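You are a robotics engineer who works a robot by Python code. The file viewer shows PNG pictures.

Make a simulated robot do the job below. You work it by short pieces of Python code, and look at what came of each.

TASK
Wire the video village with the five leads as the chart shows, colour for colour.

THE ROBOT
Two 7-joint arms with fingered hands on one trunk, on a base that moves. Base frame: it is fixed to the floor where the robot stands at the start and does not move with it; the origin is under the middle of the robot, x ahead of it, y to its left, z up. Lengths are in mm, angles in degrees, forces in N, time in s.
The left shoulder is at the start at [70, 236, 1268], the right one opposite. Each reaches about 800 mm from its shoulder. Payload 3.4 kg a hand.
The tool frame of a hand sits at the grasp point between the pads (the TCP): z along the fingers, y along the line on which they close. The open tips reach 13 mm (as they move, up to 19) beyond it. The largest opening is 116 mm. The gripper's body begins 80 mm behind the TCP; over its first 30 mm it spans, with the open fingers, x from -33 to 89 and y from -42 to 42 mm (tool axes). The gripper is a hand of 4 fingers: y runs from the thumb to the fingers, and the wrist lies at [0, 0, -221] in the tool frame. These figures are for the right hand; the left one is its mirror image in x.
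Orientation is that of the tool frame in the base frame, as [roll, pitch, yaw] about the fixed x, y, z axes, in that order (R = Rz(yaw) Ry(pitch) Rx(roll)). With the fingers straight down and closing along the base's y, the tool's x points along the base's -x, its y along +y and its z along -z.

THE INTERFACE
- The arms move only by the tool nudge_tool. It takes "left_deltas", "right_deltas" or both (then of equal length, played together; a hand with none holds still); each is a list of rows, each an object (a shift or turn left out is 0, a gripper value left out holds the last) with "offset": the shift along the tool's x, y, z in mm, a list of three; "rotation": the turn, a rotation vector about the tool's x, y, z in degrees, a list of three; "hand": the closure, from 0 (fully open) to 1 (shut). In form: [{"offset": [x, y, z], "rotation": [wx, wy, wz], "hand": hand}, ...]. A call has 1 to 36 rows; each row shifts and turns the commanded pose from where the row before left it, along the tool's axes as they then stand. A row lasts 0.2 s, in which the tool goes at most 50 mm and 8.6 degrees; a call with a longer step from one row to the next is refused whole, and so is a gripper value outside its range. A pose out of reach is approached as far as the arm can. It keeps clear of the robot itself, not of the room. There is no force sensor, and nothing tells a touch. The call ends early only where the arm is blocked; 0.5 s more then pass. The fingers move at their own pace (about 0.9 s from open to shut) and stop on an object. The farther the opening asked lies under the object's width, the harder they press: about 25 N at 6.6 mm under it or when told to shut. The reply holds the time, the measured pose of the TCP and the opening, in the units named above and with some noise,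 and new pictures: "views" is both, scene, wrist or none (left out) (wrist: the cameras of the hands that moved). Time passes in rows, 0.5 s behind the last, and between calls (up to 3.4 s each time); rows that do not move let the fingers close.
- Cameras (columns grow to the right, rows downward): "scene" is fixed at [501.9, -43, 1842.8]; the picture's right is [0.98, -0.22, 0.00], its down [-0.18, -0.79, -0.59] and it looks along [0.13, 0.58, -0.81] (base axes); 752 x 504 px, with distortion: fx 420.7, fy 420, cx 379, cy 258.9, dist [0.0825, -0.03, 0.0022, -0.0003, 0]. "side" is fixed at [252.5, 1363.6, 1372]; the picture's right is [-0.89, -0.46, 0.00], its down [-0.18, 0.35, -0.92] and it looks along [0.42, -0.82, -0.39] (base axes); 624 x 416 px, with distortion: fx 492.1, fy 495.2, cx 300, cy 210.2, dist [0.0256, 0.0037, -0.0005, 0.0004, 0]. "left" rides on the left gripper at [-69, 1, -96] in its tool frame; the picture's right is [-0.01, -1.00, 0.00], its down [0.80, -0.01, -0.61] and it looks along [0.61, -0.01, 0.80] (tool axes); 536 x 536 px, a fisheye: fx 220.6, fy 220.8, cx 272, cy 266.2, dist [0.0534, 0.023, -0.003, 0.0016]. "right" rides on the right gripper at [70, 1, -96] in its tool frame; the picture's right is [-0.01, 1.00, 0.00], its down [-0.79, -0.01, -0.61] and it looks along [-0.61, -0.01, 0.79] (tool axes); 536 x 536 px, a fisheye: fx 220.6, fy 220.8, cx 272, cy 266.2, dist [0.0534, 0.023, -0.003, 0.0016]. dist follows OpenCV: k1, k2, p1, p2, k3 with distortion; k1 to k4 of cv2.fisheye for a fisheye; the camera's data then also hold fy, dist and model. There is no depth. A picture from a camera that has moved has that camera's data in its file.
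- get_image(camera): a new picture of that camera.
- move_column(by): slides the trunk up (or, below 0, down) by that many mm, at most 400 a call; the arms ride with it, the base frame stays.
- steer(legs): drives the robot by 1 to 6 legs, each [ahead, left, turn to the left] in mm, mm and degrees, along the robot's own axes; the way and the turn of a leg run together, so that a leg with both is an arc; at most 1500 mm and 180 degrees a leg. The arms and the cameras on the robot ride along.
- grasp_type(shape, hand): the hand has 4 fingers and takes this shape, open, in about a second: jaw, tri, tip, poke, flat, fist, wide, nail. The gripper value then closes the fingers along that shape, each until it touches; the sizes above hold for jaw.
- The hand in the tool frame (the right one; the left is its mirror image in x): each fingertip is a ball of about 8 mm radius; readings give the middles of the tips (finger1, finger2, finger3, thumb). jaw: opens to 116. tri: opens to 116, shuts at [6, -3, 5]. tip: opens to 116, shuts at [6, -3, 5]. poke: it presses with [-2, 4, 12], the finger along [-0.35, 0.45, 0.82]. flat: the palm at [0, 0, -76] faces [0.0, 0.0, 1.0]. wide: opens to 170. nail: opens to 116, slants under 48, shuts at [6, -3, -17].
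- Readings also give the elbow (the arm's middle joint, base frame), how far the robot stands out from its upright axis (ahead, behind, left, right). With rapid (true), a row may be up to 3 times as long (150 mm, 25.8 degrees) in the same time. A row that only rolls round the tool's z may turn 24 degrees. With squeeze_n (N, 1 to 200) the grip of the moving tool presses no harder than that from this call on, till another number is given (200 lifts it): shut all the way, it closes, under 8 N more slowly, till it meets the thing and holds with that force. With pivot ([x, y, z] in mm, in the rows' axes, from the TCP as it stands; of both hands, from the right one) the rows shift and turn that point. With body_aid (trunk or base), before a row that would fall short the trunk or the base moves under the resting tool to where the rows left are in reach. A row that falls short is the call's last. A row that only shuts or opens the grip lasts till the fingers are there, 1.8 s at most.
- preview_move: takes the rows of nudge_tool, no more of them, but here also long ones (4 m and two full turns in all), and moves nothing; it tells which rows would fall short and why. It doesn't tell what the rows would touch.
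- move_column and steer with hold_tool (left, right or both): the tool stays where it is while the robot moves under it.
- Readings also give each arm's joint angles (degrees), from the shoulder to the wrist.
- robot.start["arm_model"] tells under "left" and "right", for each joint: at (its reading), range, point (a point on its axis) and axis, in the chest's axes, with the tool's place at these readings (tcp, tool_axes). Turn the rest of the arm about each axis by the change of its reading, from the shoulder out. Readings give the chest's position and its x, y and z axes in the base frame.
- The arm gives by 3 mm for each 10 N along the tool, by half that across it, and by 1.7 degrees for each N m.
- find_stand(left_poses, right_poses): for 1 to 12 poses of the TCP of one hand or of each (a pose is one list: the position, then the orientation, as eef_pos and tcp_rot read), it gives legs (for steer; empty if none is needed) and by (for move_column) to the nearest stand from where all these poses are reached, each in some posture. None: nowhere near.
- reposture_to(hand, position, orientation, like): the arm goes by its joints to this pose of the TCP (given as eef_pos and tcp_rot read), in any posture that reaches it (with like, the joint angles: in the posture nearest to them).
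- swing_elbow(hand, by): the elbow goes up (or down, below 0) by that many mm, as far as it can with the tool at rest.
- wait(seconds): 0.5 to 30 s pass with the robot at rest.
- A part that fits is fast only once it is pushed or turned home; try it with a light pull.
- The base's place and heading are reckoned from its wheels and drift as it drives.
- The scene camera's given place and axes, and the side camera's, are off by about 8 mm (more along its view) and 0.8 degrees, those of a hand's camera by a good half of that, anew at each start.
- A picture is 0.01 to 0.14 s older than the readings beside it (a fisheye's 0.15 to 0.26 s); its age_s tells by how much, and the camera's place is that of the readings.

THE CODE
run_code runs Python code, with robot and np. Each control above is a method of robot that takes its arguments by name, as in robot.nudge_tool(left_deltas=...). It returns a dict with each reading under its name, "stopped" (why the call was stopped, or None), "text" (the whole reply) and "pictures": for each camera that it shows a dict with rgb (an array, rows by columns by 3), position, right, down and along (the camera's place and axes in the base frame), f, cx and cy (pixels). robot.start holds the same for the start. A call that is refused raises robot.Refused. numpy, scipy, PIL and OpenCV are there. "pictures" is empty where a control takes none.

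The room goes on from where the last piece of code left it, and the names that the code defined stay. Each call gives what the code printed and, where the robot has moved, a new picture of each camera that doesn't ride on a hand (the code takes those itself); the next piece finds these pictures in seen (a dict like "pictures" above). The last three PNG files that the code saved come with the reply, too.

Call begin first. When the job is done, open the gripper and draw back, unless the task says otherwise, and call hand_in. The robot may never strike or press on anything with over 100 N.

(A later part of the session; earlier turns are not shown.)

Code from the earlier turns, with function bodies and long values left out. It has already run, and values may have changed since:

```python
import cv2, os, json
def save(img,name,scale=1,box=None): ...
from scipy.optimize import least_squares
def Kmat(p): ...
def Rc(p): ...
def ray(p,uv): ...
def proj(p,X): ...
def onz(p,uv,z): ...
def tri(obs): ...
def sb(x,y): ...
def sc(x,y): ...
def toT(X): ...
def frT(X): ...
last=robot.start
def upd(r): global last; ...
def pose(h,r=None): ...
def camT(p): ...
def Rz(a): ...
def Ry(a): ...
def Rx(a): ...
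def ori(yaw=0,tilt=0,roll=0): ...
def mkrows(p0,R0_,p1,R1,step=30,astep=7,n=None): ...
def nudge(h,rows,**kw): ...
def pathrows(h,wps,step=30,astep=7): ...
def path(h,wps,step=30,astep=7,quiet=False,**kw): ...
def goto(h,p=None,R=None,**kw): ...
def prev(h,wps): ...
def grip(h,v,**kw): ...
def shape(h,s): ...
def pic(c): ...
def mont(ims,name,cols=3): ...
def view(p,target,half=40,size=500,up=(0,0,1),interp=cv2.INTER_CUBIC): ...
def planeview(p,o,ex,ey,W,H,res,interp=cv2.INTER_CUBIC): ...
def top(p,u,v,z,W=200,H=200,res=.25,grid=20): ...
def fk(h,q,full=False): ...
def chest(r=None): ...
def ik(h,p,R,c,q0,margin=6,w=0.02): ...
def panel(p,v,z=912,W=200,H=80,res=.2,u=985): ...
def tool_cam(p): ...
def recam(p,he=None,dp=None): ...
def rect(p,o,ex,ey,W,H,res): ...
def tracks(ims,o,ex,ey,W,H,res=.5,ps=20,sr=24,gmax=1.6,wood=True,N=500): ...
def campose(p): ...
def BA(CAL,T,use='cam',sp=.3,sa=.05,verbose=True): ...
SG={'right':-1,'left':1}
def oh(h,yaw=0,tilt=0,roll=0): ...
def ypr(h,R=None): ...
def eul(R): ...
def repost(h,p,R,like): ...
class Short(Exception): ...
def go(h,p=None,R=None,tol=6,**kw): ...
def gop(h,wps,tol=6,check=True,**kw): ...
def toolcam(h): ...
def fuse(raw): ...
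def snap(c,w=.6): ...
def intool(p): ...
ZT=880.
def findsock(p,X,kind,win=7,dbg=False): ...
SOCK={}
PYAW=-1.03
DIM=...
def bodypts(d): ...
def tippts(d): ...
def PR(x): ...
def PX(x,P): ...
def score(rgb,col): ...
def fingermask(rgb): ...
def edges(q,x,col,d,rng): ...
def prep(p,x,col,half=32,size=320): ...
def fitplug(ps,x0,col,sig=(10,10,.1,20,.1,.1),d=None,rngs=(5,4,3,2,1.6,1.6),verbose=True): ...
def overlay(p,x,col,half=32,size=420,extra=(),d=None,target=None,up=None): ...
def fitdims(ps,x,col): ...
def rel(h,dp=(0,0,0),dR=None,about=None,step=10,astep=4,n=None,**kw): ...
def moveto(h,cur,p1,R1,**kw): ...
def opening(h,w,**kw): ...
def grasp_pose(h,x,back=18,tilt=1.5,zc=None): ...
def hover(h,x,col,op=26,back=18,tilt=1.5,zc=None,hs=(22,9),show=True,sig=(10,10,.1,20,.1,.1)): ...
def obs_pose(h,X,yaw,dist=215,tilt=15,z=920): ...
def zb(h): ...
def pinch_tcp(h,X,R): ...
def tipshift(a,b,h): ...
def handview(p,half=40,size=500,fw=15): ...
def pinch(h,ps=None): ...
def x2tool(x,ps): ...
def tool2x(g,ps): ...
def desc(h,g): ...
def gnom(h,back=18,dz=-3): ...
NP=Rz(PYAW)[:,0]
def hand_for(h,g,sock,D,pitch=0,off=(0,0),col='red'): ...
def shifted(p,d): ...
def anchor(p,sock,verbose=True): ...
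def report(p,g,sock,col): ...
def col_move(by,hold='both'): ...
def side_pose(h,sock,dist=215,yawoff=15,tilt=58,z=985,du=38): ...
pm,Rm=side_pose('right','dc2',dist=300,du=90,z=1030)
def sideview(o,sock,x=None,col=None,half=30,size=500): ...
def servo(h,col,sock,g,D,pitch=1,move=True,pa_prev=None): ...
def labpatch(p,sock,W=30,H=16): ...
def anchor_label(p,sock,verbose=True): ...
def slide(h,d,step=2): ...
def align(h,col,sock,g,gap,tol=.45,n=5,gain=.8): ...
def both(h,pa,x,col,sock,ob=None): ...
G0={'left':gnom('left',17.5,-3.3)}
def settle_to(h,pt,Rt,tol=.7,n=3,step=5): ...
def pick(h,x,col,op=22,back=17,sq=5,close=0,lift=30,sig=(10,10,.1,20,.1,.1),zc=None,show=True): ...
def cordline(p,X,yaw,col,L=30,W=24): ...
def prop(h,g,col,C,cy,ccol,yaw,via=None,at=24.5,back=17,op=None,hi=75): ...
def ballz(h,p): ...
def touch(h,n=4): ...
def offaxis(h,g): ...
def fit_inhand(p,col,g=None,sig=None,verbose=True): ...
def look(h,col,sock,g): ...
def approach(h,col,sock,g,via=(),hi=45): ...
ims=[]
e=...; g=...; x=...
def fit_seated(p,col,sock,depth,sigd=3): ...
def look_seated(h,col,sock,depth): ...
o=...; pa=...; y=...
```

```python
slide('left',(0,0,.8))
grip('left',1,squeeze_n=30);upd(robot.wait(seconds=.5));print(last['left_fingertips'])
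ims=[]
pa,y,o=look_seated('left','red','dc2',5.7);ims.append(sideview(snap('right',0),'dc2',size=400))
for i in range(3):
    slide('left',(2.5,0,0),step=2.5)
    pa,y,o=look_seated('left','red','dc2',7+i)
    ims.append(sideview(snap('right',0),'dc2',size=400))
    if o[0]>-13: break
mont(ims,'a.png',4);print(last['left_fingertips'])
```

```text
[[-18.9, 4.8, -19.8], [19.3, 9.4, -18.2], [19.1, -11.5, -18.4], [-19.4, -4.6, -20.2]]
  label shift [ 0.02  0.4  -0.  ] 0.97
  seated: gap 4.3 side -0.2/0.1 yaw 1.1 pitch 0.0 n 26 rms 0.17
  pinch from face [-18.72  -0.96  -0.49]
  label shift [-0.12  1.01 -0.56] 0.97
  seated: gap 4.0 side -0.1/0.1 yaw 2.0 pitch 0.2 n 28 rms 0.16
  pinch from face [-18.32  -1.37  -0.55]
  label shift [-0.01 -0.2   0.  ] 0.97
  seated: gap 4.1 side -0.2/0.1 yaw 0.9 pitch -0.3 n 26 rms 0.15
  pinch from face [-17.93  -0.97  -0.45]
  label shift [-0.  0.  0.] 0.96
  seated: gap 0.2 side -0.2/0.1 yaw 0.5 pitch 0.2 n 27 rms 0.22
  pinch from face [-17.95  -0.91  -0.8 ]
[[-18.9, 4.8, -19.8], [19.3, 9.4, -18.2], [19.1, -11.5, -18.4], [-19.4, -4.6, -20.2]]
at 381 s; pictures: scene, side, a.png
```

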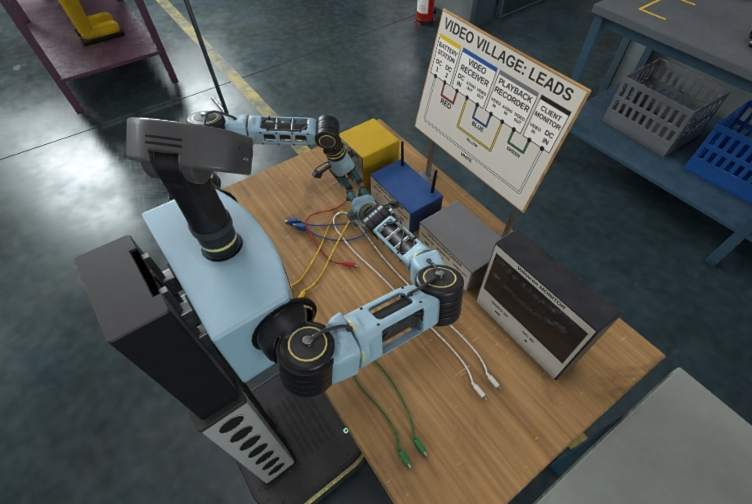

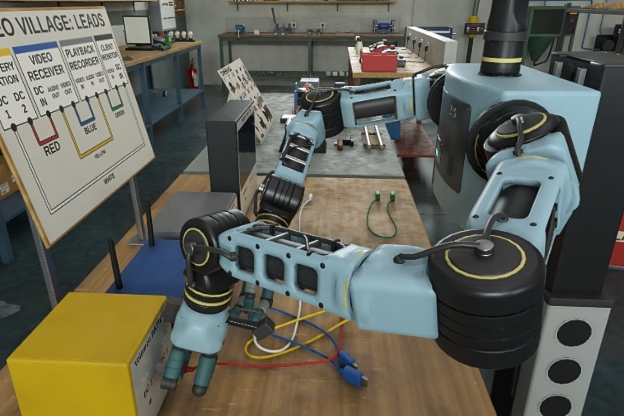

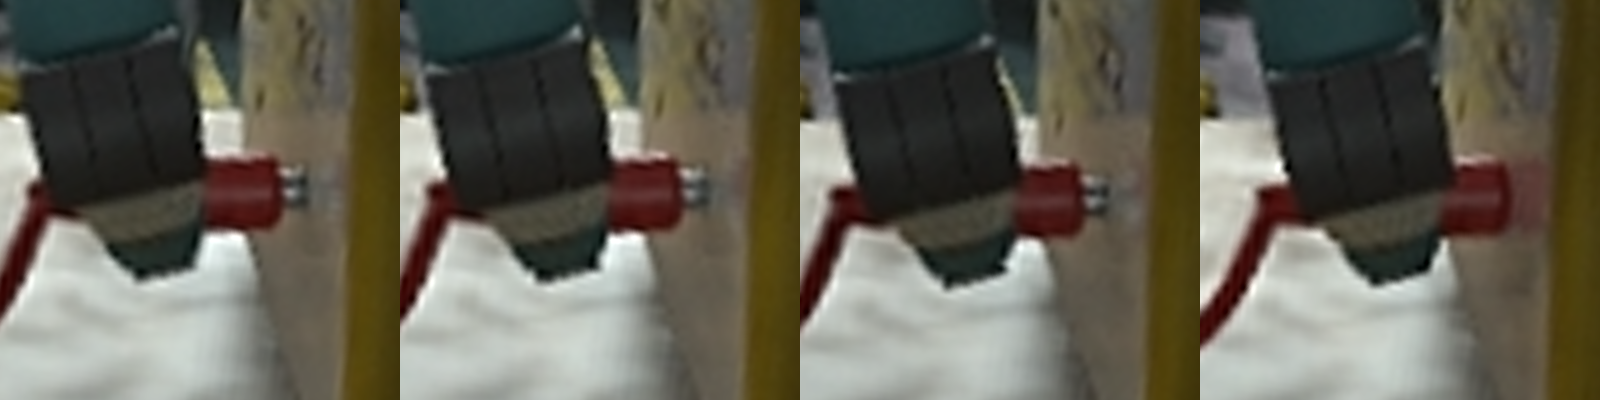

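```python
slide('left',(1,0,0));slide('left',(-3,0,0))
grip('left',1,squeeze_n=2.5);upd(robot.wait(seconds=.5))
ims=[]
pa,y,o=look_seated('left','red','dc2',9.5);ims.append(sideview(snap('right',0),'dc2',size=400))
slide('left',(-5,0,0),step=2.5)
pa,y,o=look_seated('left','red','dc2',9.5);ims.append(sideview(snap('right',0),'dc2',size=400))
opening('left',28);rel('left',(-15,0,45),step=10)
ims.append(sideview(snap('right'),'dc2',size=400))
mont(ims,'a.png',4)
```

```text
label shift [-0.32 -0.78 -0.9 ] 0.96
  seated: gap -0.2 side -0.2/0.1 yaw 0.6 pitch -0.5 n 30 rms 0.19
  pinch from face [-18.44  -0.76   0.19]
  label shift [ 0.01  0.2  -0.  ] 0.96
  seated: gap -0.0 side -0.4/0.1 yaw 0.3 pitch 0.2 n 29 rms 0.21
  pinch from face [-20.79  -0.56  -0.29]
at 388 s; pictures: scene, side, a.png
```

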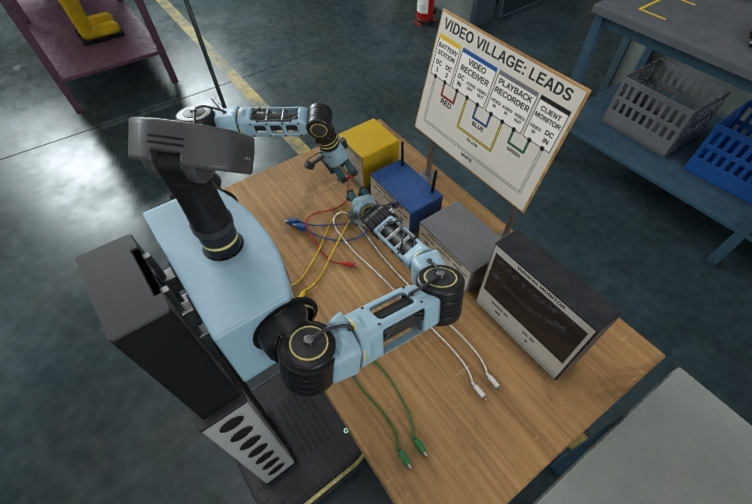

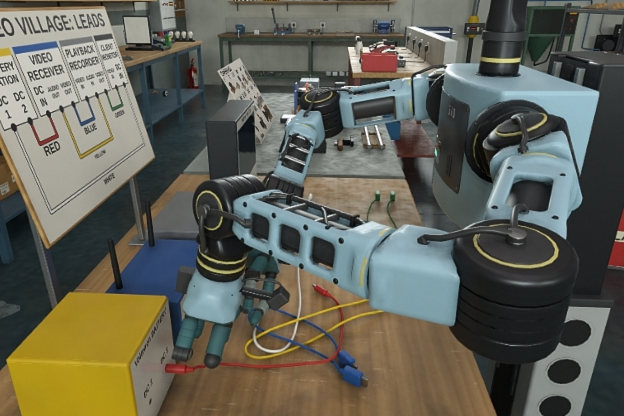

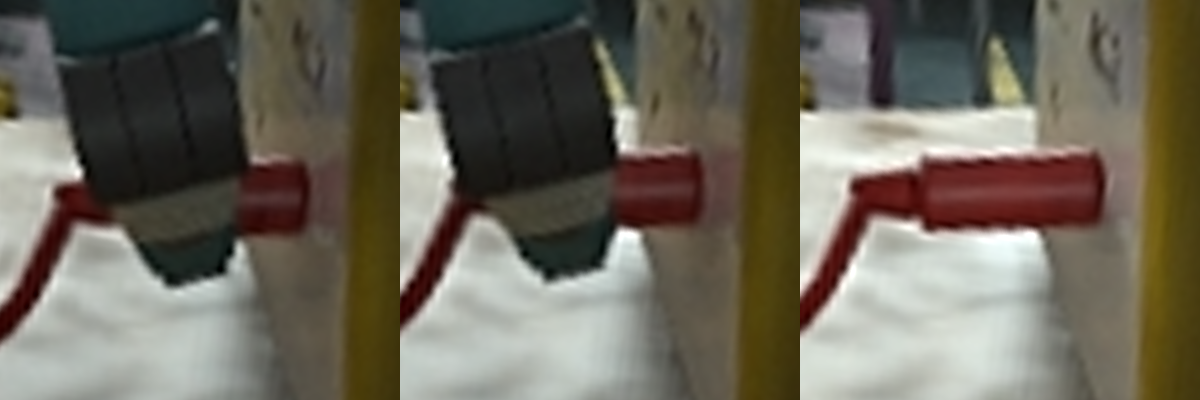

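```python
gop('right',[(pm,Rm),([790,180,1020],oh('right',20,15))],step=35,quiet=True)
gop('left',[([850,600,1020],oh('left',0))],quiet=True)
col_move(160)
def survey(ps,u=780,v=420,W=640,H=440,res=.55,name='a.png'):
    acc=None
    for p in ps:
        rgb,m,gs,X=rect(p,(u,v,ZT+3),(0,-1,0),(-1,0,0),W,H,res)
        w=cv2.erode(m.astype(np.uint8),np.ones((5,5),np.uint8))/gs**4+1e-9
        if acc is None: acc=rgb.copy();best=w
        else: k=w>best;acc[k]=rgb[k];best=np.maximum(best,w)
    im=acc
    for vv in np.arange(np.ceil((v-W/2)/50)*50,v+W/2,50):
        xx=int(round((v-vv+W/2)/res));cv2.putText(im,'%d'%vv,(xx-12,14),0,.42,(255,255,255),1)
        for uu in np.arange(np.ceil((u-H/2)/50)*50,u+H/2,50): cv2.circle(im,(xx,int(round((u-uu+H/2)/res))),1,(0,255,255),-1)
    for uu in np.arange(np.ceil((u-H/2)/50)*50,u+H/2,50): cv2.putText(im,'%d'%uu,(2,int(round((u-uu+H/2)/res))+4),0,.42,(255,255,255),1)
    save(im,name)
opening('left',116);opening('right',116);shape('right','nail')
go('left',[880,560,1060],oh('left',0),quiet=True);s1=snap('left')
go('left',[800,620,1060],oh('left',0),quiet=True);s2=snap('left')
go('right',[850,300,1050],oh('right',0),quiet=True);s3=snap('right')
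go('right',[720,320,1020],oh('right',0),quiet=True);s4=snap('right')
survey([s1,s2,s3,s4])
```

```text
Traceback (most recent call last):
  File "code51", line 2, in <module>
    gop('right',[(pm,Rm),([790,180,1020],oh('right',20,15))],step=35,quiet=True)
    ~~~^^^^^^^^^^^^^^^^^^^^^^^^^^^^^^^^^^^^^^^^^^^^^^^^^^^^^^^^^^^^^^^^^^^^^^^^^
  File "code16", line 10, in gop
    if not t.startswith('every row'): raise Short(t)
                                      ^^^^^^^^^^^^^^
Short: right hand would fall short: row 7, 8 (row 7: joint 4 at its end (1 is at the shoulder); short by 13.0 mm and 6.0 degrees; another posture of the arm reaches the last pose; with body_aid the robot looks for a place from which the rows are in reach)
right fingertips at the last pose, as now bent (base frame): [[628.0, 480.0, 1010.0], [654.0, 506.0, 1020.0], [683.0, 475.0, 1020.0], [656.0, 450.0, 1010.0]]
at 388 s; pictures: scene, side
```

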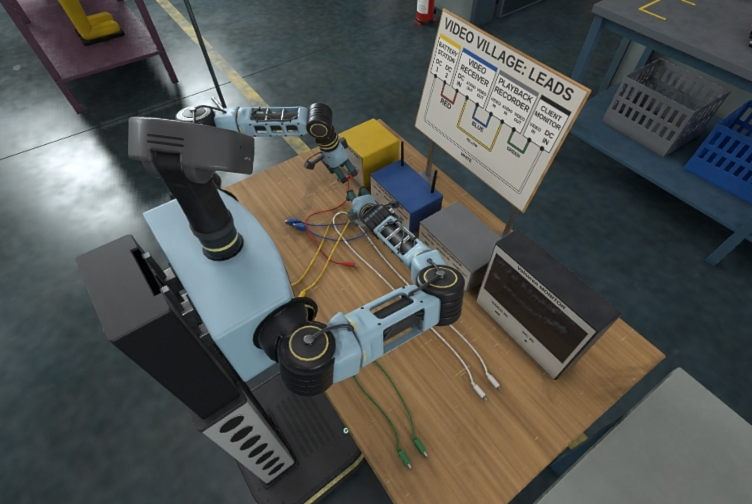

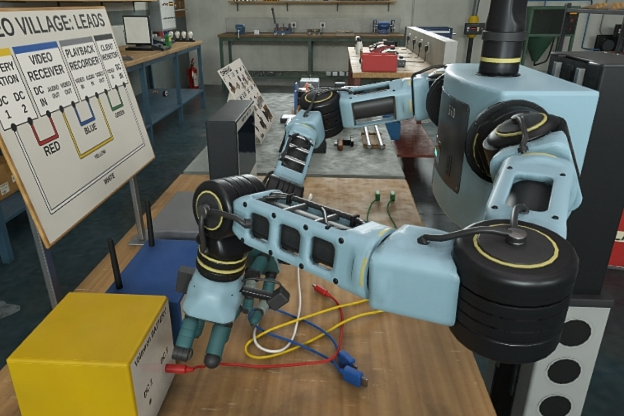

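```python
gop('right',[(pm,Rm),([830,230,1000],oh('right',20,5))],step=35,quiet=True)
gop('left',[([860,600,1000],oh('left',0))],quiet=True)
col_move(160)
def survey(ps,u=780,v=420,W=640,H=440,res=.55,name='a.png'):
    acc=None
    for p in ps:
        rgb,m,gs,X=rect(p,(u,v,ZT+3),(0,-1,0),(-1,0,0),W,H,res)
        w=cv2.erode(m.astype(np.uint8),np.ones((5,5),np.uint8))/gs**4+1e-9
        if acc is None: acc=rgb.copy();best=w
        else: k=w>best;acc[k]=rgb[k];best=np.maximum(best,w)
    im=acc
    for vv in np.arange(np.ceil((v-W/2)/50)*50,v+W/2,50):
        xx=int(round((v-vv+W/2)/res));cv2.putText(im,'%d'%vv,(xx-12,14),0,.42,(255,255,255),1)
        for uu in np.arange(np.ceil((u-H/2)/50)*50,u+H/2,50): cv2.circle(im,(xx,int(round((u-uu+H/2)/res))),1,(0,255,255),-1)
    for uu in np.arange(np.ceil((u-H/2)/50)*50,u+H/2,50): cv2.putText(im,'%d'%uu,(2,int(round((u-uu+H/2)/res))+4),0,.42,(255,255,255),1)
    save(im,name)
opening('left',116);shape('right','nail');opening('right',116)
go('left',[880,560,1060],oh('left',0),quiet=True);s1=snap('left')
go('left',[800,620,1040],oh('left',0),quiet=True);s2=snap('left')
go('right',[850,300,1050],oh('right',0),quiet=True);s3=snap('right')
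go('right',[720,320,1000],oh('right',0),quiet=True);s4=snap('right')
survey([s1,s2,s3,s4])
```

```text
left at [ 856.97  601.55 1000.6 ] err [-3.03  1.55  0.6 ] ang 0.6 open 27.2 J [  72.   73.  -64.  117.   89. -100.  -47.] elb [ 618.  785. 1170.]
chest [ 444.94  295.63 1352.4 ] [858.77 600.67 998.8 ] [ 830.68  230.5  1000.2 ]
left at [ 879.91  559.62 1063.1 ] err [-0.09 -0.38  3.1 ] ang 0.2 open 115.1 J [ 64.  63. -72. 112.  77. -90. -43.] elb [ 652.  760. 1294.]
at 408 s; pictures: scene, side, a.png
```

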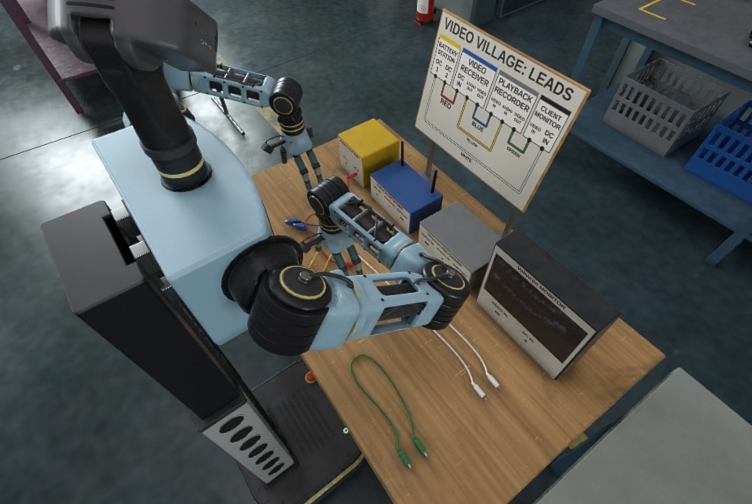

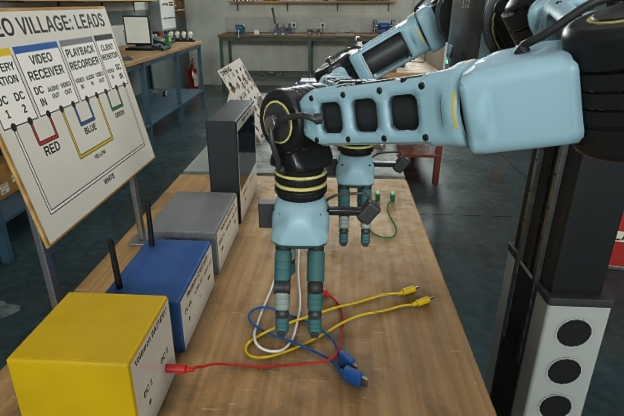

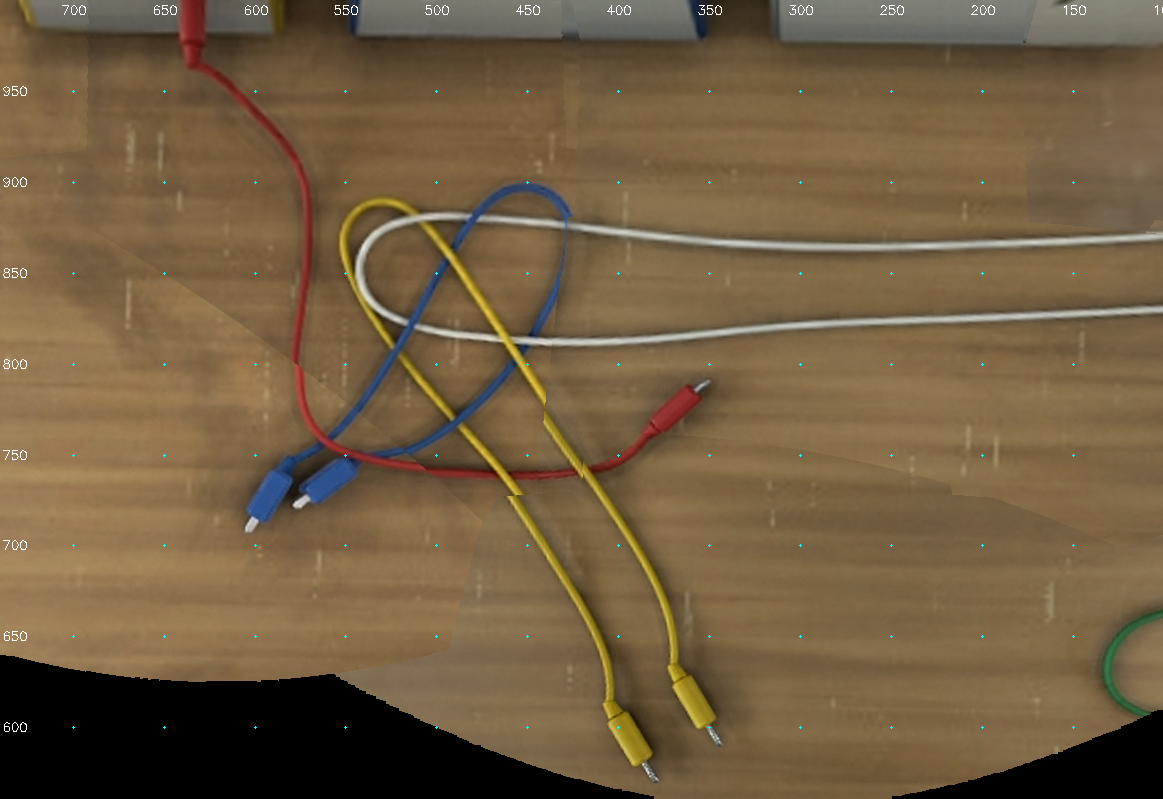

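```python
shape('right','jaw');opening('right',60)
gop('right',[([690,340,960],oh('right',-75)),([650,365,935],oh('right',-147))],quiet=False)
p=snap('right')
d,xs=fitdims([p,s4],[601,351,886,-147,0,0],'yellow');DIM['yellow'].update(L=d['L'],w=d['w'],h=d['h'])
C,cy=cordline(s3,(866,240),90,'white')
mont([overlay(p,xs[0],'yellow',32,500),overlay(s4,xs[1],'yellow',32,500)],'a.png')
```

```text
right at [648.54 365.79 932.4 ] err [-1.46  0.79 -2.6 ] ang 0.3 open 59.5 J [  20.    4.  -80.  107.   21. -106.  142.] elb [ 608.   68. 1094.]
yellow {'L': np.float64(28.02), 'w': np.float64(12.04), 'h': np.float64(12.04)} 0.21045016457411234 [ 601.46  354.11  886.   -157.05    0.     -0.  ]
  cord [864.92 240.   882.2 ] yaw 91.1 w 5.8 ok 120 sd 0.09
at 416 s; pictures: scene, side, a.png
```

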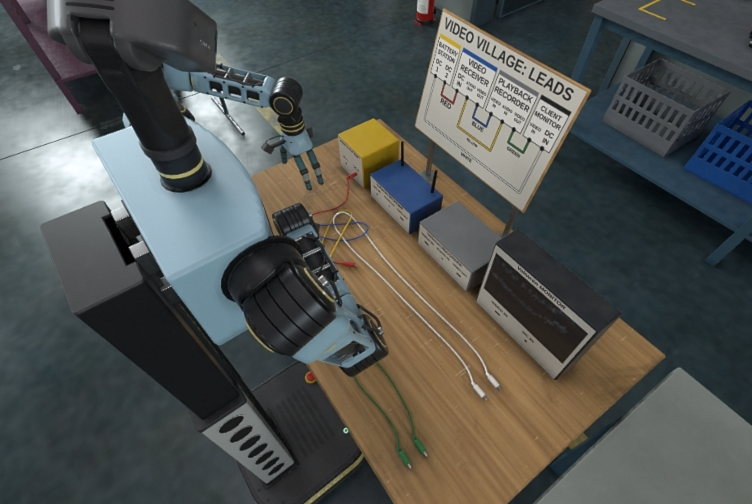

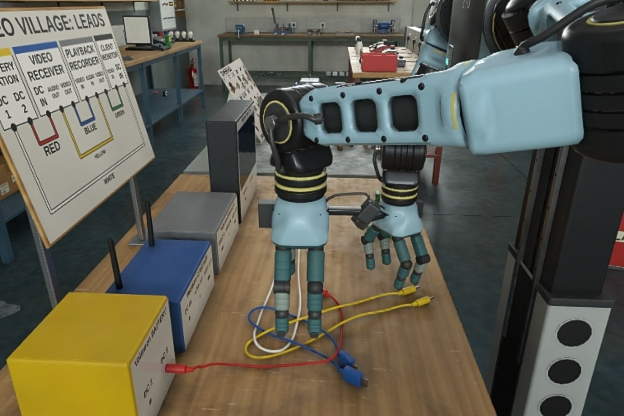

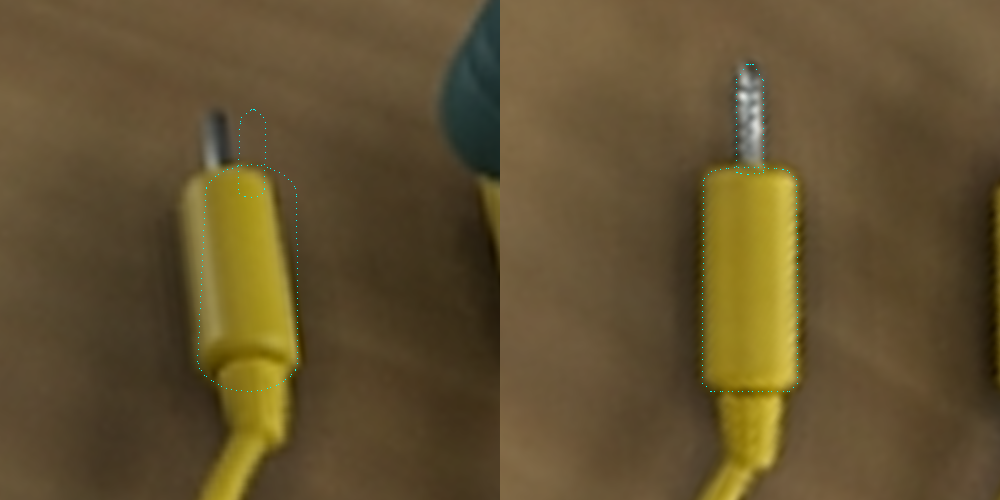

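```python
q=prep(p,xs[0],'yellow')
row=q['rgb'][150,100:220:4].astype(int);print(row.T);print(q['sc'][150,100:220:4].round(1))
```

```text
[[ 68  63  60  58  73 104 129 147 151 137 132 140 146 150 156 163 168 173 176 169 122  77  77  78  81  82  83  85  83  81]
 [ 56  51  49  47  62  90 114 133 137 121 114 121 127 131 137 144 148 153 157 151 106  63  63  63  65  66  67  69  66  65]
 [ 36  31  30  26  31  47  60  74  73  51  34  32  31  30  29  31  32  38  49  61  45  25  36  39  41  41  42  44  41  38]]
[-0.1 -0.  -0.   0.1  0.2  0.1  0.1  0.   0.1  0.3  0.6  0.7  0.7  0.8  0.8  0.8  0.8  0.7  0.6  0.4  0.3  0.4  0.  -0.  -0.  -0.  -0.  -0.1 -0.
  0. ]
at 416 s; pictures: none, as the robot has not moved
```

```python
_score=score
def score(rgb,col):
    f=rgb.astype(np.float32);r,g,b=f[...,0],f[...,1],f[...,2];H,W=r.shape;cen=(slice(int(H*.35),int(H*.65)),slice(int(W*.35),int(W*.65)))
    if col=='yellow':
        m=(g-b)+1.5*np.minimum(g-.82*r,.08*r);return (m/np.percentile(m[cen],88)-.2)/.45
    return _score(rgb,col)
d,xs=fitdims([p,s4],[601,351,886,-147,0,0],'yellow');DIM['yellow'].update(L=28,w=12,h=12)
def straddle(h,x,col,op=22,back=17,sig=(10,10,.1,20,.1,.1)):
    x,p,pg,Rg=hover(h,x,col,op=op,back=back,tilt=0,zc=890.8,hs=(22,5),show=False,sig=sig)
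    moveto(h,p['pose'],pg,Rg,step=3);p=touch(h)
    p=shifted(p,np.array([0,0,889.2-ballz(h,p)]))
    x=fitplug([p],x,col,sig=sig,rngs=(3,2,1.6));g=x2tool(x,p['pose']);G0[h]=(g[0]*[1,0,1],g[1]);print('  pinch in plug frame',offaxis(h,g),desc(h,g))
    return x,p
x,p=straddle('right',xs[0],'yellow')
mont([overlay(p,x,'yellow',40,500)],'a.png')
```

```text
yellow {'L': np.float64(27.69), 'w': np.float64(11.88), 'h': np.float64(11.88)} 0.12104447894546251 [ 602.95  351.24  885.99 -149.38   -0.      0.  ]
yellow fit [ 604.05  351.65  886.01 -149.72   -0.01   -0.  ] n [60] rms 0.17 mean -0.11
  to grasp [  0.62  -0.79 -23.37] ypr [-149.5    -0.09   -0.38]
yellow fit [ 602.59  351.59  886.01 -148.9    -0.02   -0.  ] n [62] rms 0.15 mean -0.00
  to grasp [-1.24  0.61 -5.38] ypr [-149.48   -0.16    0.12]
  down 1.3: ball z 890.1 -> 888.5
yellow fit [ 603.65  351.48  886.01 -149.     -0.02   -0.  ] n [52] rms 0.08 mean -0.02
  pinch in plug frame [-16.48  -0.2    3.18] face from pinch (fwd,left,up) [16.49  0.19 -3.16] yaw -0.0 pitch 0.1 roll -0.1
at 423 s; pictures: scene, side, a.png
```

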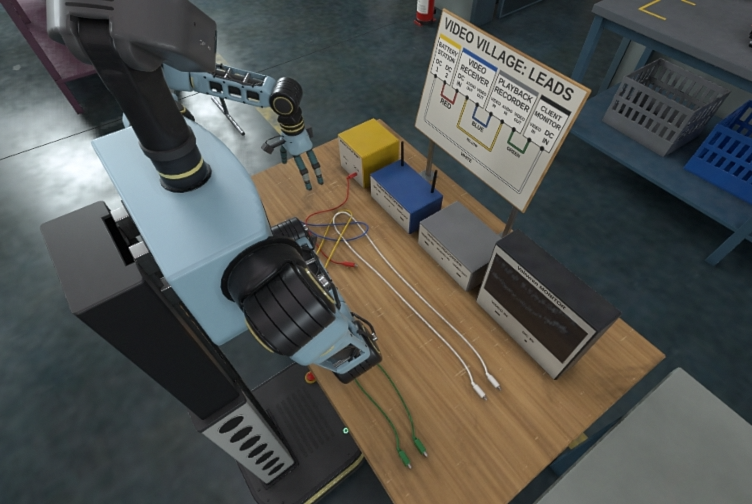

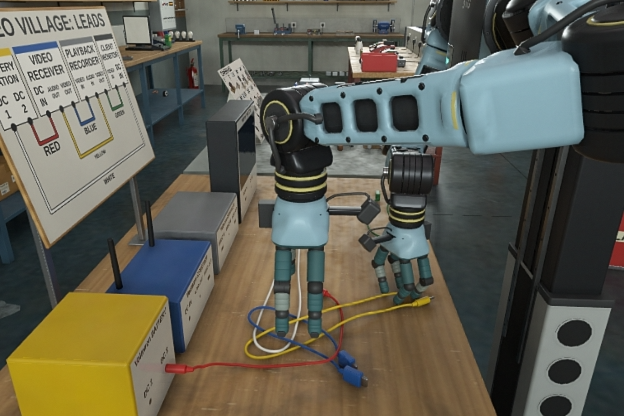

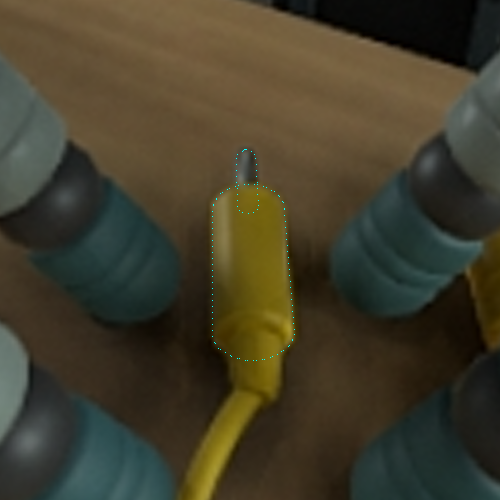

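```python
def tipshift(a,b,h):
    out=[]
    for sy in(1,-1):
        for sx in(1,-1):
            w=last[h+'_opening']/2+8
            ims=[cv2.cvtColor(view(intool(q),(SG[h]*19*sx,sy*(w+9),zb(h)-9),6,60,up=(0,0,-1))['rgb'],cv2.COLOR_RGB2GRAY).astype(np.float32) for q in(a,b)]
            wm=np.eye(2,3,dtype=np.float32)
            try: wm=cv2.findTransformECC(ims[0],ims[1],wm,cv2.MOTION_TRANSLATION)[1];out.append(wm[:,2]/5)
            except Exception: out.append([np.nan]*2)
    return np.array(out,float).ravel().round(1)
ref=p
for i in range(3):
    rel('right',(0,0,-1.2));q=snap('right',.5)
    print('ball z %.1f'%ballz('right',q),np.array(last['right_fingertips'])[:,1:].ravel(),tipshift(ref,q,'right'))
```

```text
ball z 889.6 [ 18.5   4.1  20.3   3.5 -19.8   5.6 -19.1   4.3] [-0.   0.  -0.4 -0.2 -0.1  0.5 -0.   0.3]
ball z 889.3 [ 18.5   4.1  20.3   3.5 -19.8   5.6 -20.    4.7] [-0.  -0.  -0.4 -0.2  0.2  0.3  0.7 -0.4]
ball z 889.3 [ 20.4   5.1  20.3   3.5 -19.2   4.8 -18.8   4.2] [-0.2 -0.  -0.5 -0.1 -0.3  0.4  0.1  0. ]
at 426 s; pictures: scene, side
```

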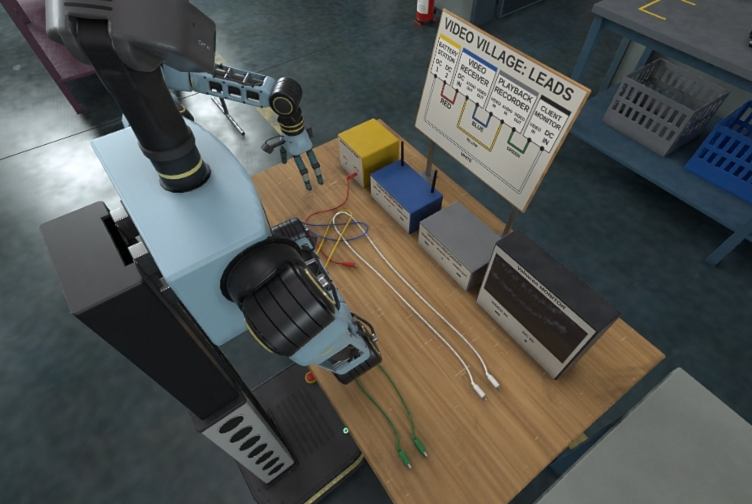

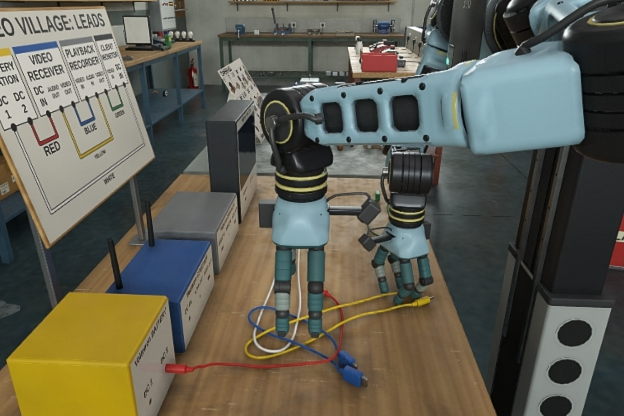

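```python
def close(h,sq=4,w=.6):
    grip(h,1,squeeze_n=sq);upd(robot.wait(seconds=w))
def carry_prop(h,col,C,cy,ccol,yaw,via=(),at=24.3,hi=80,lead=35):
    d=DIM[col];yaw=cy-90 if abs((cy-90-yaw+180)%360-180)<90 else cy+90
    R=oh(h,yaw);ax=Rz(yaw)[:,0];g=G0[h]
    def target(C,g):
        F=np.array([C[0],C[1],0])+ax*at;t=F-R@g[0];t[2]=ZT+9.3+4.9+zb(h);return t
    t=target(C,g);p0,Rn=pose(h)
    rows=mkrows(p0,Rn,p0+[0,0,16],Rn,8)
    wps=[(np.r_[p0[:2],t[2]+hi*.6],Rn)]+list(via)+[(t-ax*lead+[0,0,hi],R),(t-ax*lead*.6+[0,0,25],R),(t+[0,0,7],R)]
    pp,RR=p0+[0,0,16],Rn
    for p1,R1 in wps:
        p1=np.array(p1,float);rows+=mkrows(pp,RR,p1,R1,35,8.4);pp,RR=p1,R1
    if len(rows)<=36:
        tx=robot.preview_move(**{h+'_deltas':rows})['text']
        if not tx.startswith('every row'): raise Short(tx)
    nudge(h,rows);p=snap(h,.5);save(handview(p,35),'a.png')
    g=fit_inhand(p,col);cs=[]
    for s in(-1,1):
        try: cs.append(cordline(p,C+Rz(cy)[:,0]*s*14,cy,ccol,L=14,W=16)[0])
        except Exception as ex: print('  cord side hidden')
    return p,g,cs,target,R
rel('right',(0,0,3));close('right')
p,g,cs,target,Rp=carry_prop('right','yellow',C,cy,'white',0,via=[([700,310,975],oh('right',-75))])
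print(ballz('right',p),last['right_fingertips'])
```

```text
in hand: pinch at [-16.48   0.     3.18] yaw -0.0 pitch 0.1 roll -0.1 n 0 rms 0.00
Traceback (most recent call last):
  File "code57", line 25, in <module>
    p,g,cs,target,Rp=carry_prop('right','yellow',C,cy,'white',0,via=[([700,310,975],oh('right',-75))])
                     ~~~~~~~~~~^^^^^^^^^^^^^^^^^^^^^^^^^^^^^^^^^^^^^^^^^^^^^^^^^^^^^^^^^^^^^^^^^^^^^^^
  File "code57", line 19, in carry_prop
    g=fit_inhand(p,col);cs=[]
  File "code45", line 17, in fit_inhand
    if len(e)<10: raise Short('plug not seen in the hand')
                  ^^^^^^^^^^^^^^^^^^^^^^^^^^^^^^^^^^^^^^^^
Short: plug not seen in the hand
at 435 s; pictures: scene, side, a.png
```

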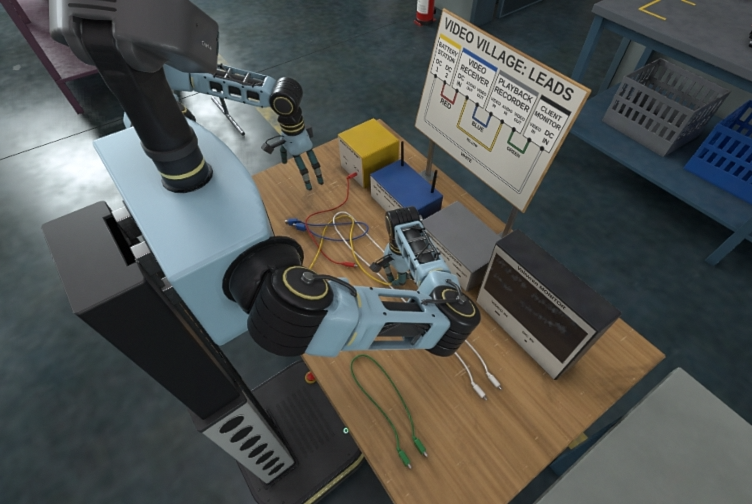

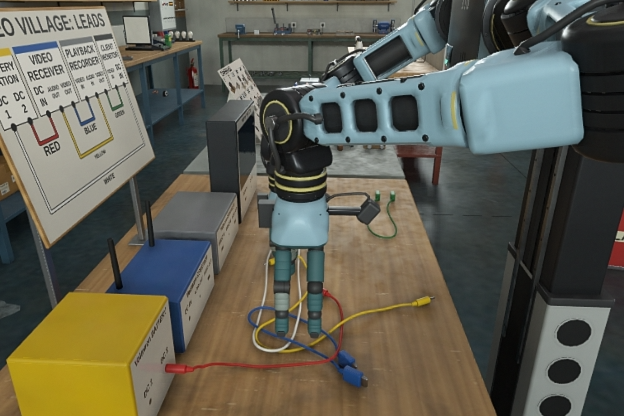

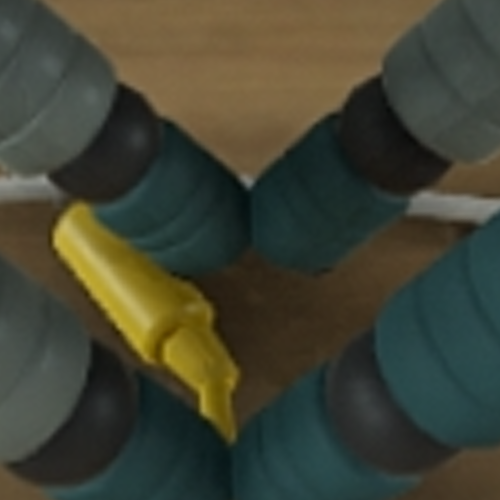

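```python
rel('right',(-12,0,0));rel('right',(0,0,-6),step=3);opening('right',34)
rel('right',(0,0,50),step=12);opening('right',116)
go('right',[870,260,970],oh('right',0),quiet=True);s3=snap('right')
go('right',[850,380,1040],oh('right',0),quiet=True);s4=snap('right')
survey([s3,s4],800,400,500,340,.45)
```

```text
right at [ 852.1   382.78 1040.9 ] err [2.1  2.78 0.9 ] ang 0.4 open 115.5 J [ 68.  -1. -82.  80.  68. -94. -11.] elb [ 764.   88. 1253.]
at 446 s; pictures: scene, side, a.png
```

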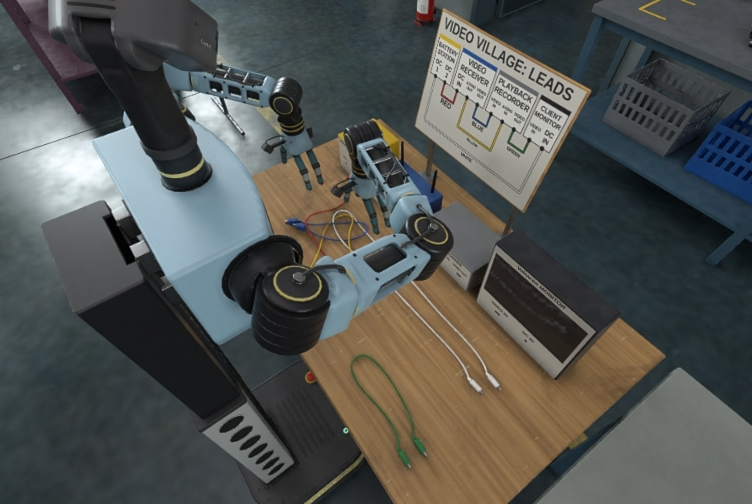

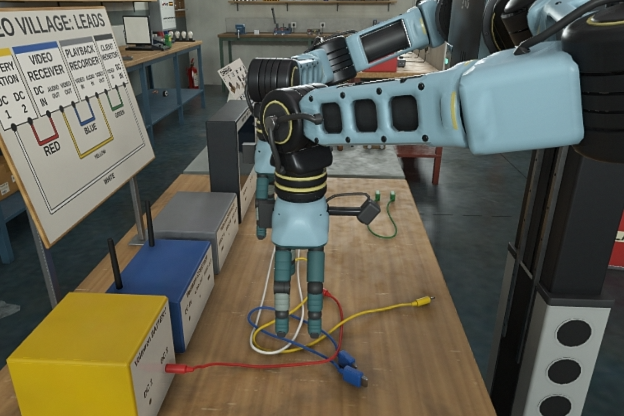

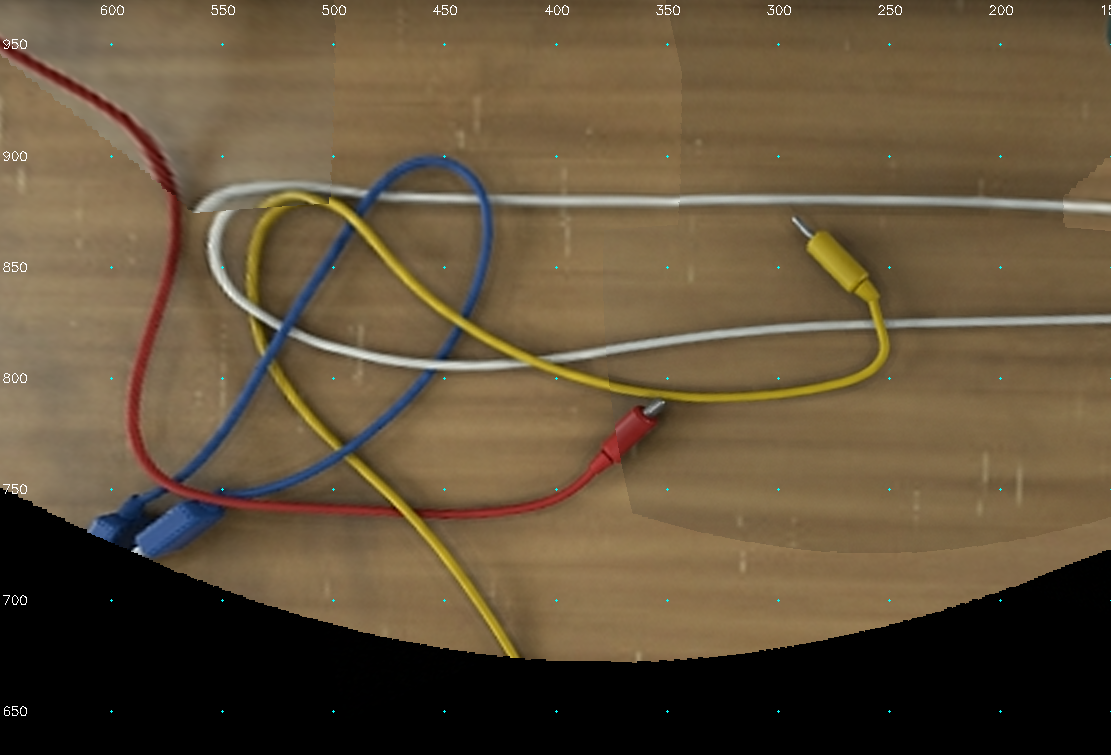

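```python
def grasp_pose(h,x,back=18,tilt=0,zc=None):
    R=oh(h,x[3],tilt);X=PX(np.r_[x[:3],x[3],0,0],(-back,0,0));X[2]=zc
    return pinch_tcp(h,X,R),R
def touch(h,n=5,zc=889.3):
    """lower until the hand has been told to go about 2 mm below contact and has stopped sinking"""
    p=snap(h,.5);z=ballz(h,p);d=max(1.5,z-zc+1.2);zs=[z]
    for i in range(n):
        rel(h,(0,0,-d),step=3);p=snap(h,.5);z2=ballz(h,p);zs.append(z2)
        stop=(z-z2<.55*d and z2<zc+1.5) or z2<zc-.9;z=z2;d=1.3
        if stop: break
    print('  touch',np.round(zs,1));return p
def straddle(h,x,col,op=22,back=17,tilt=-7,sig=(10,10,.1,20,.1,.1)):
    x,p,pg,Rg=hover(h,x,col,op=op,back=back,tilt=tilt,zc=891.3,hs=(22,5),show=False,sig=sig)
    moveto(h,p['pose'],pg,Rg,step=3);p=touch(h,zc=889.6)
    p=shifted(p,np.array([0,0,889.4-ballz(h,p)]))
    x=fitplug([p],x,col,sig=sig,rngs=(3,2,1.6));g=x2tool(x,p['pose']);G0[h]=(g[0]*[1,0,1],g[1]);print('  pinch in plug frame',offaxis(h,g))
    return x,p
def carry_prop(h,col,C,cy,ccol,yaw,via=(),at=24.3,hi=80,lead=35):
    d=DIM[col];yaw=cy-90 if abs((cy-90-yaw+180)%360-180)<90 else cy+90
    R=oh(h,yaw,ypr(h)[1]);ax=Rz(yaw)[:,0];g=G0[h]
    def target(C,g):
        F=np.array([C[0],C[1],0])+ax*at;t=F-R@g[0];t[2]=pinch_tcp(h,[0,0,ZT+9.4+4.9],R)[2];return t
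    t=target(C,g);p0,Rn=pose(h)
    rows=mkrows(p0,Rn,p0+[0,0,16],Rn,8)
    wps=([(np.r_[p0[:2],t[2]+hi*.6],Rn)]+list(via)+[(t-ax*lead+[0,0,hi],R),(t-ax*lead*.6+[0,0,25],R)] if hi>20 else [(t+[0,0,12],R)])+[(t+[0,0,6],R)]
    pp,RR=p0+[0,0,16],Rn
    for p1,R1 in wps:
        p1=np.array(p1,float);rows+=mkrows(pp,RR,p1,R1,35 if hi>20 else 12,8.4);pp,RR=p1,R1
    if len(rows)<=36:
        tx=robot.preview_move(**{h+'_deltas':rows})['text']
        if not tx.startswith('every row'): raise Short(tx)
    nudge(h,rows);p=snap(h,.5);save(handview(p,35),'a.png')
    g=fit_inhand(p,col);cs=[]
    for s in(-1,1):
        try: cs.append(cordline(p,C+Rz(cy)[:,0]*s*14,cy,ccol,L=14,W=16)[0])
        except Exception as ex: print('  cord side hidden')
    return p,g,cs,target,R
x=fitplug([s3],[862,284,886,45,0,0],'yellow')
C,cy=cordline(s3,(879,255),90,'white')
shape('right','nail');go('right',[835,258,935],oh('right',x[3],-7),quiet=True)
x,p=straddle('right',x,'yellow')
mont([overlay(p,x,'yellow',40,500)],'b.png')
rel('right',(0,0,1.2));close('right')
p,g,cs,target,Rp=carry_prop('right','yellow',C,cy,'white',0,hi=15)
print(ballz('right',p),last['right_fingertips'])
```

```text
yellow fit [861.45 282.99 885.99  44.78   0.     0.  ] n [69] rms 0.12 mean 0.05
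  cord [880.38 255.   882.2 ] yaw 89.3 w 5.5 ok 120 sd 0.04
yellow fit [862.45 282.92 886.    44.63  -0.01  -0.  ] n [64] rms 0.11 mean -0.04
  to grasp [  1.18  -0.74 -20.29] ypr [44.77 -7.08  0.11]
yellow fit [861.42 284.22 886.    44.77  -0.01  -0.  ] n [65] rms 0.16 mean -0.00
  to grasp [ 0.5   0.57 -5.57] ypr [44.84 -7.1   0.15]
  touch [891.1 889.  889.9]
yellow fit [863.14 282.52 886.    44.94  -0.01  -0.  ] n [1] rms 0.00 mean -0.00
  pinch in plug frame [-17.57   1.5    3.4 ]
  in hand: pinch at [-16.83   0.2    3.4 ] yaw -5.0 pitch 6.3 roll 0.3 n 9 rms 0.20
Traceback (most recent call last):
  File "code59", line 45, in <module>
    p,g,cs,target,Rp=carry_prop('right','yellow',C,cy,'white',0,hi=15)
                     ~~~~~~~~~~^^^^^^^^^^^^^^^^^^^^^^^^^^^^^^^^^^^^^^^
  File "code59", line 34, in carry_prop
    g=fit_inhand(p,col);cs=[]
  File "code45", line 17, in fit_inhand
    if len(e)<10: raise Short('plug not seen in the hand')
                  ^^^^^^^^^^^^^^^^^^^^^^^^^^^^^^^^^^^^^^^^
Short: plug not seen in the hand
at 464 s; pictures: scene, side, b.png, a.png
```

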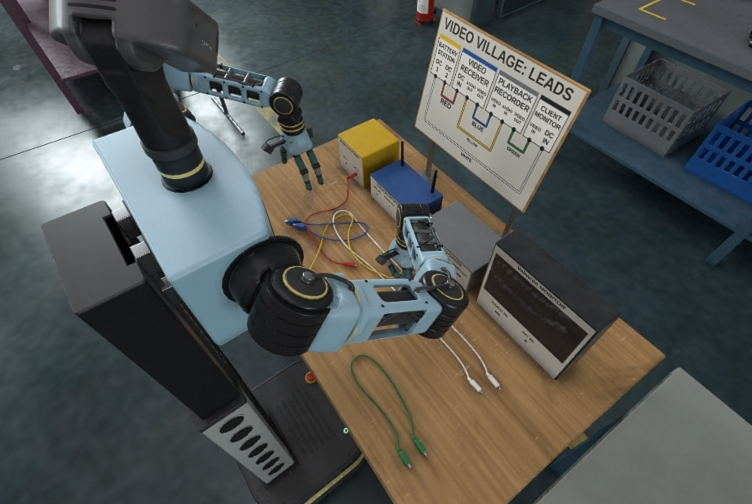

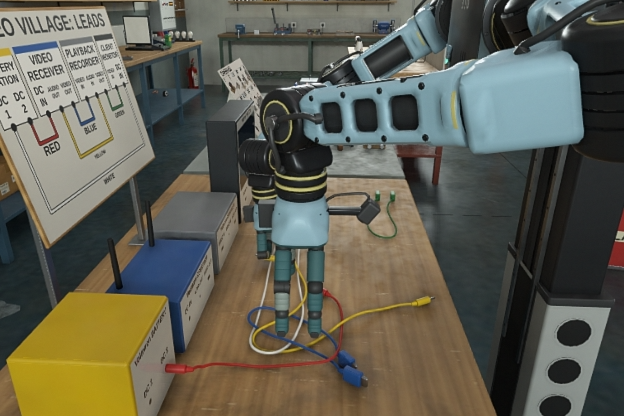

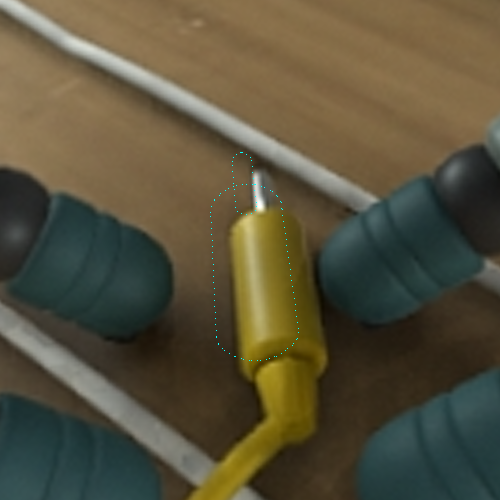

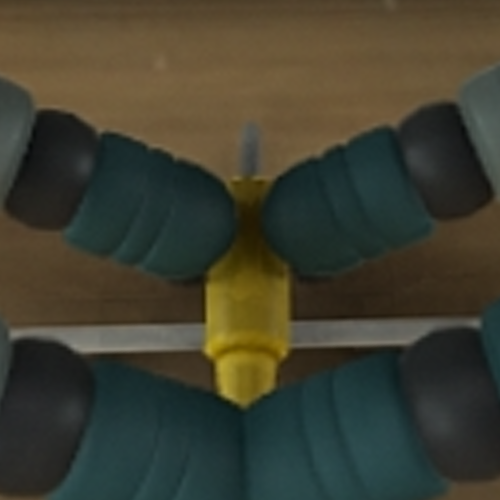

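```python
p=snap('right',.5)
x0=np.r_[pinch('right',p['pose'])+[11,0,-5],0,0,0]
y=fitplug([p],x0,'yellow',sig=(6,3,.5,8,5,.1));g=x2tool(y,p['pose']);print(offaxis('right',g),pinch('right',p['pose']))
cs=[cordline(p,C+[0,s*13,0],90,'white',L=10,W=20)[0] for s in(-1,1)];Cm=np.mean(cs,0)
d=np.array([Cm[0]+24.3-y[0],0,890.8-PX(y,(-24,0,0))[2]]);print(d)
rel('right',d*[1,1,0]);rel('right',d*[0,0,1],step=3);p1=snap('right',.5)
opening('right',17);p2=snap('right',.5)
mont([overlay(p,y,'yellow',35,500),handview(p1,35),handview(p2,35)],'a.png')
```

```text
yellow fit [899.2  254.43 894.01  -3.84   5.13  -0.  ] n [34] rms 0.17 mean 0.05
[-10.65   0.01   6.38] [888.04 255.19 899.41]
  cord [879.9 242.  882.2] yaw 93.1 w 6.1 ok 40 sd 0.17
  cord [879.81 268.   882.2 ] yaw 84.1 w 6.4 ok 40 sd 0.10
[ 4.95  0.   -1.07]
at 469 s; pictures: scene, side, a.png
```

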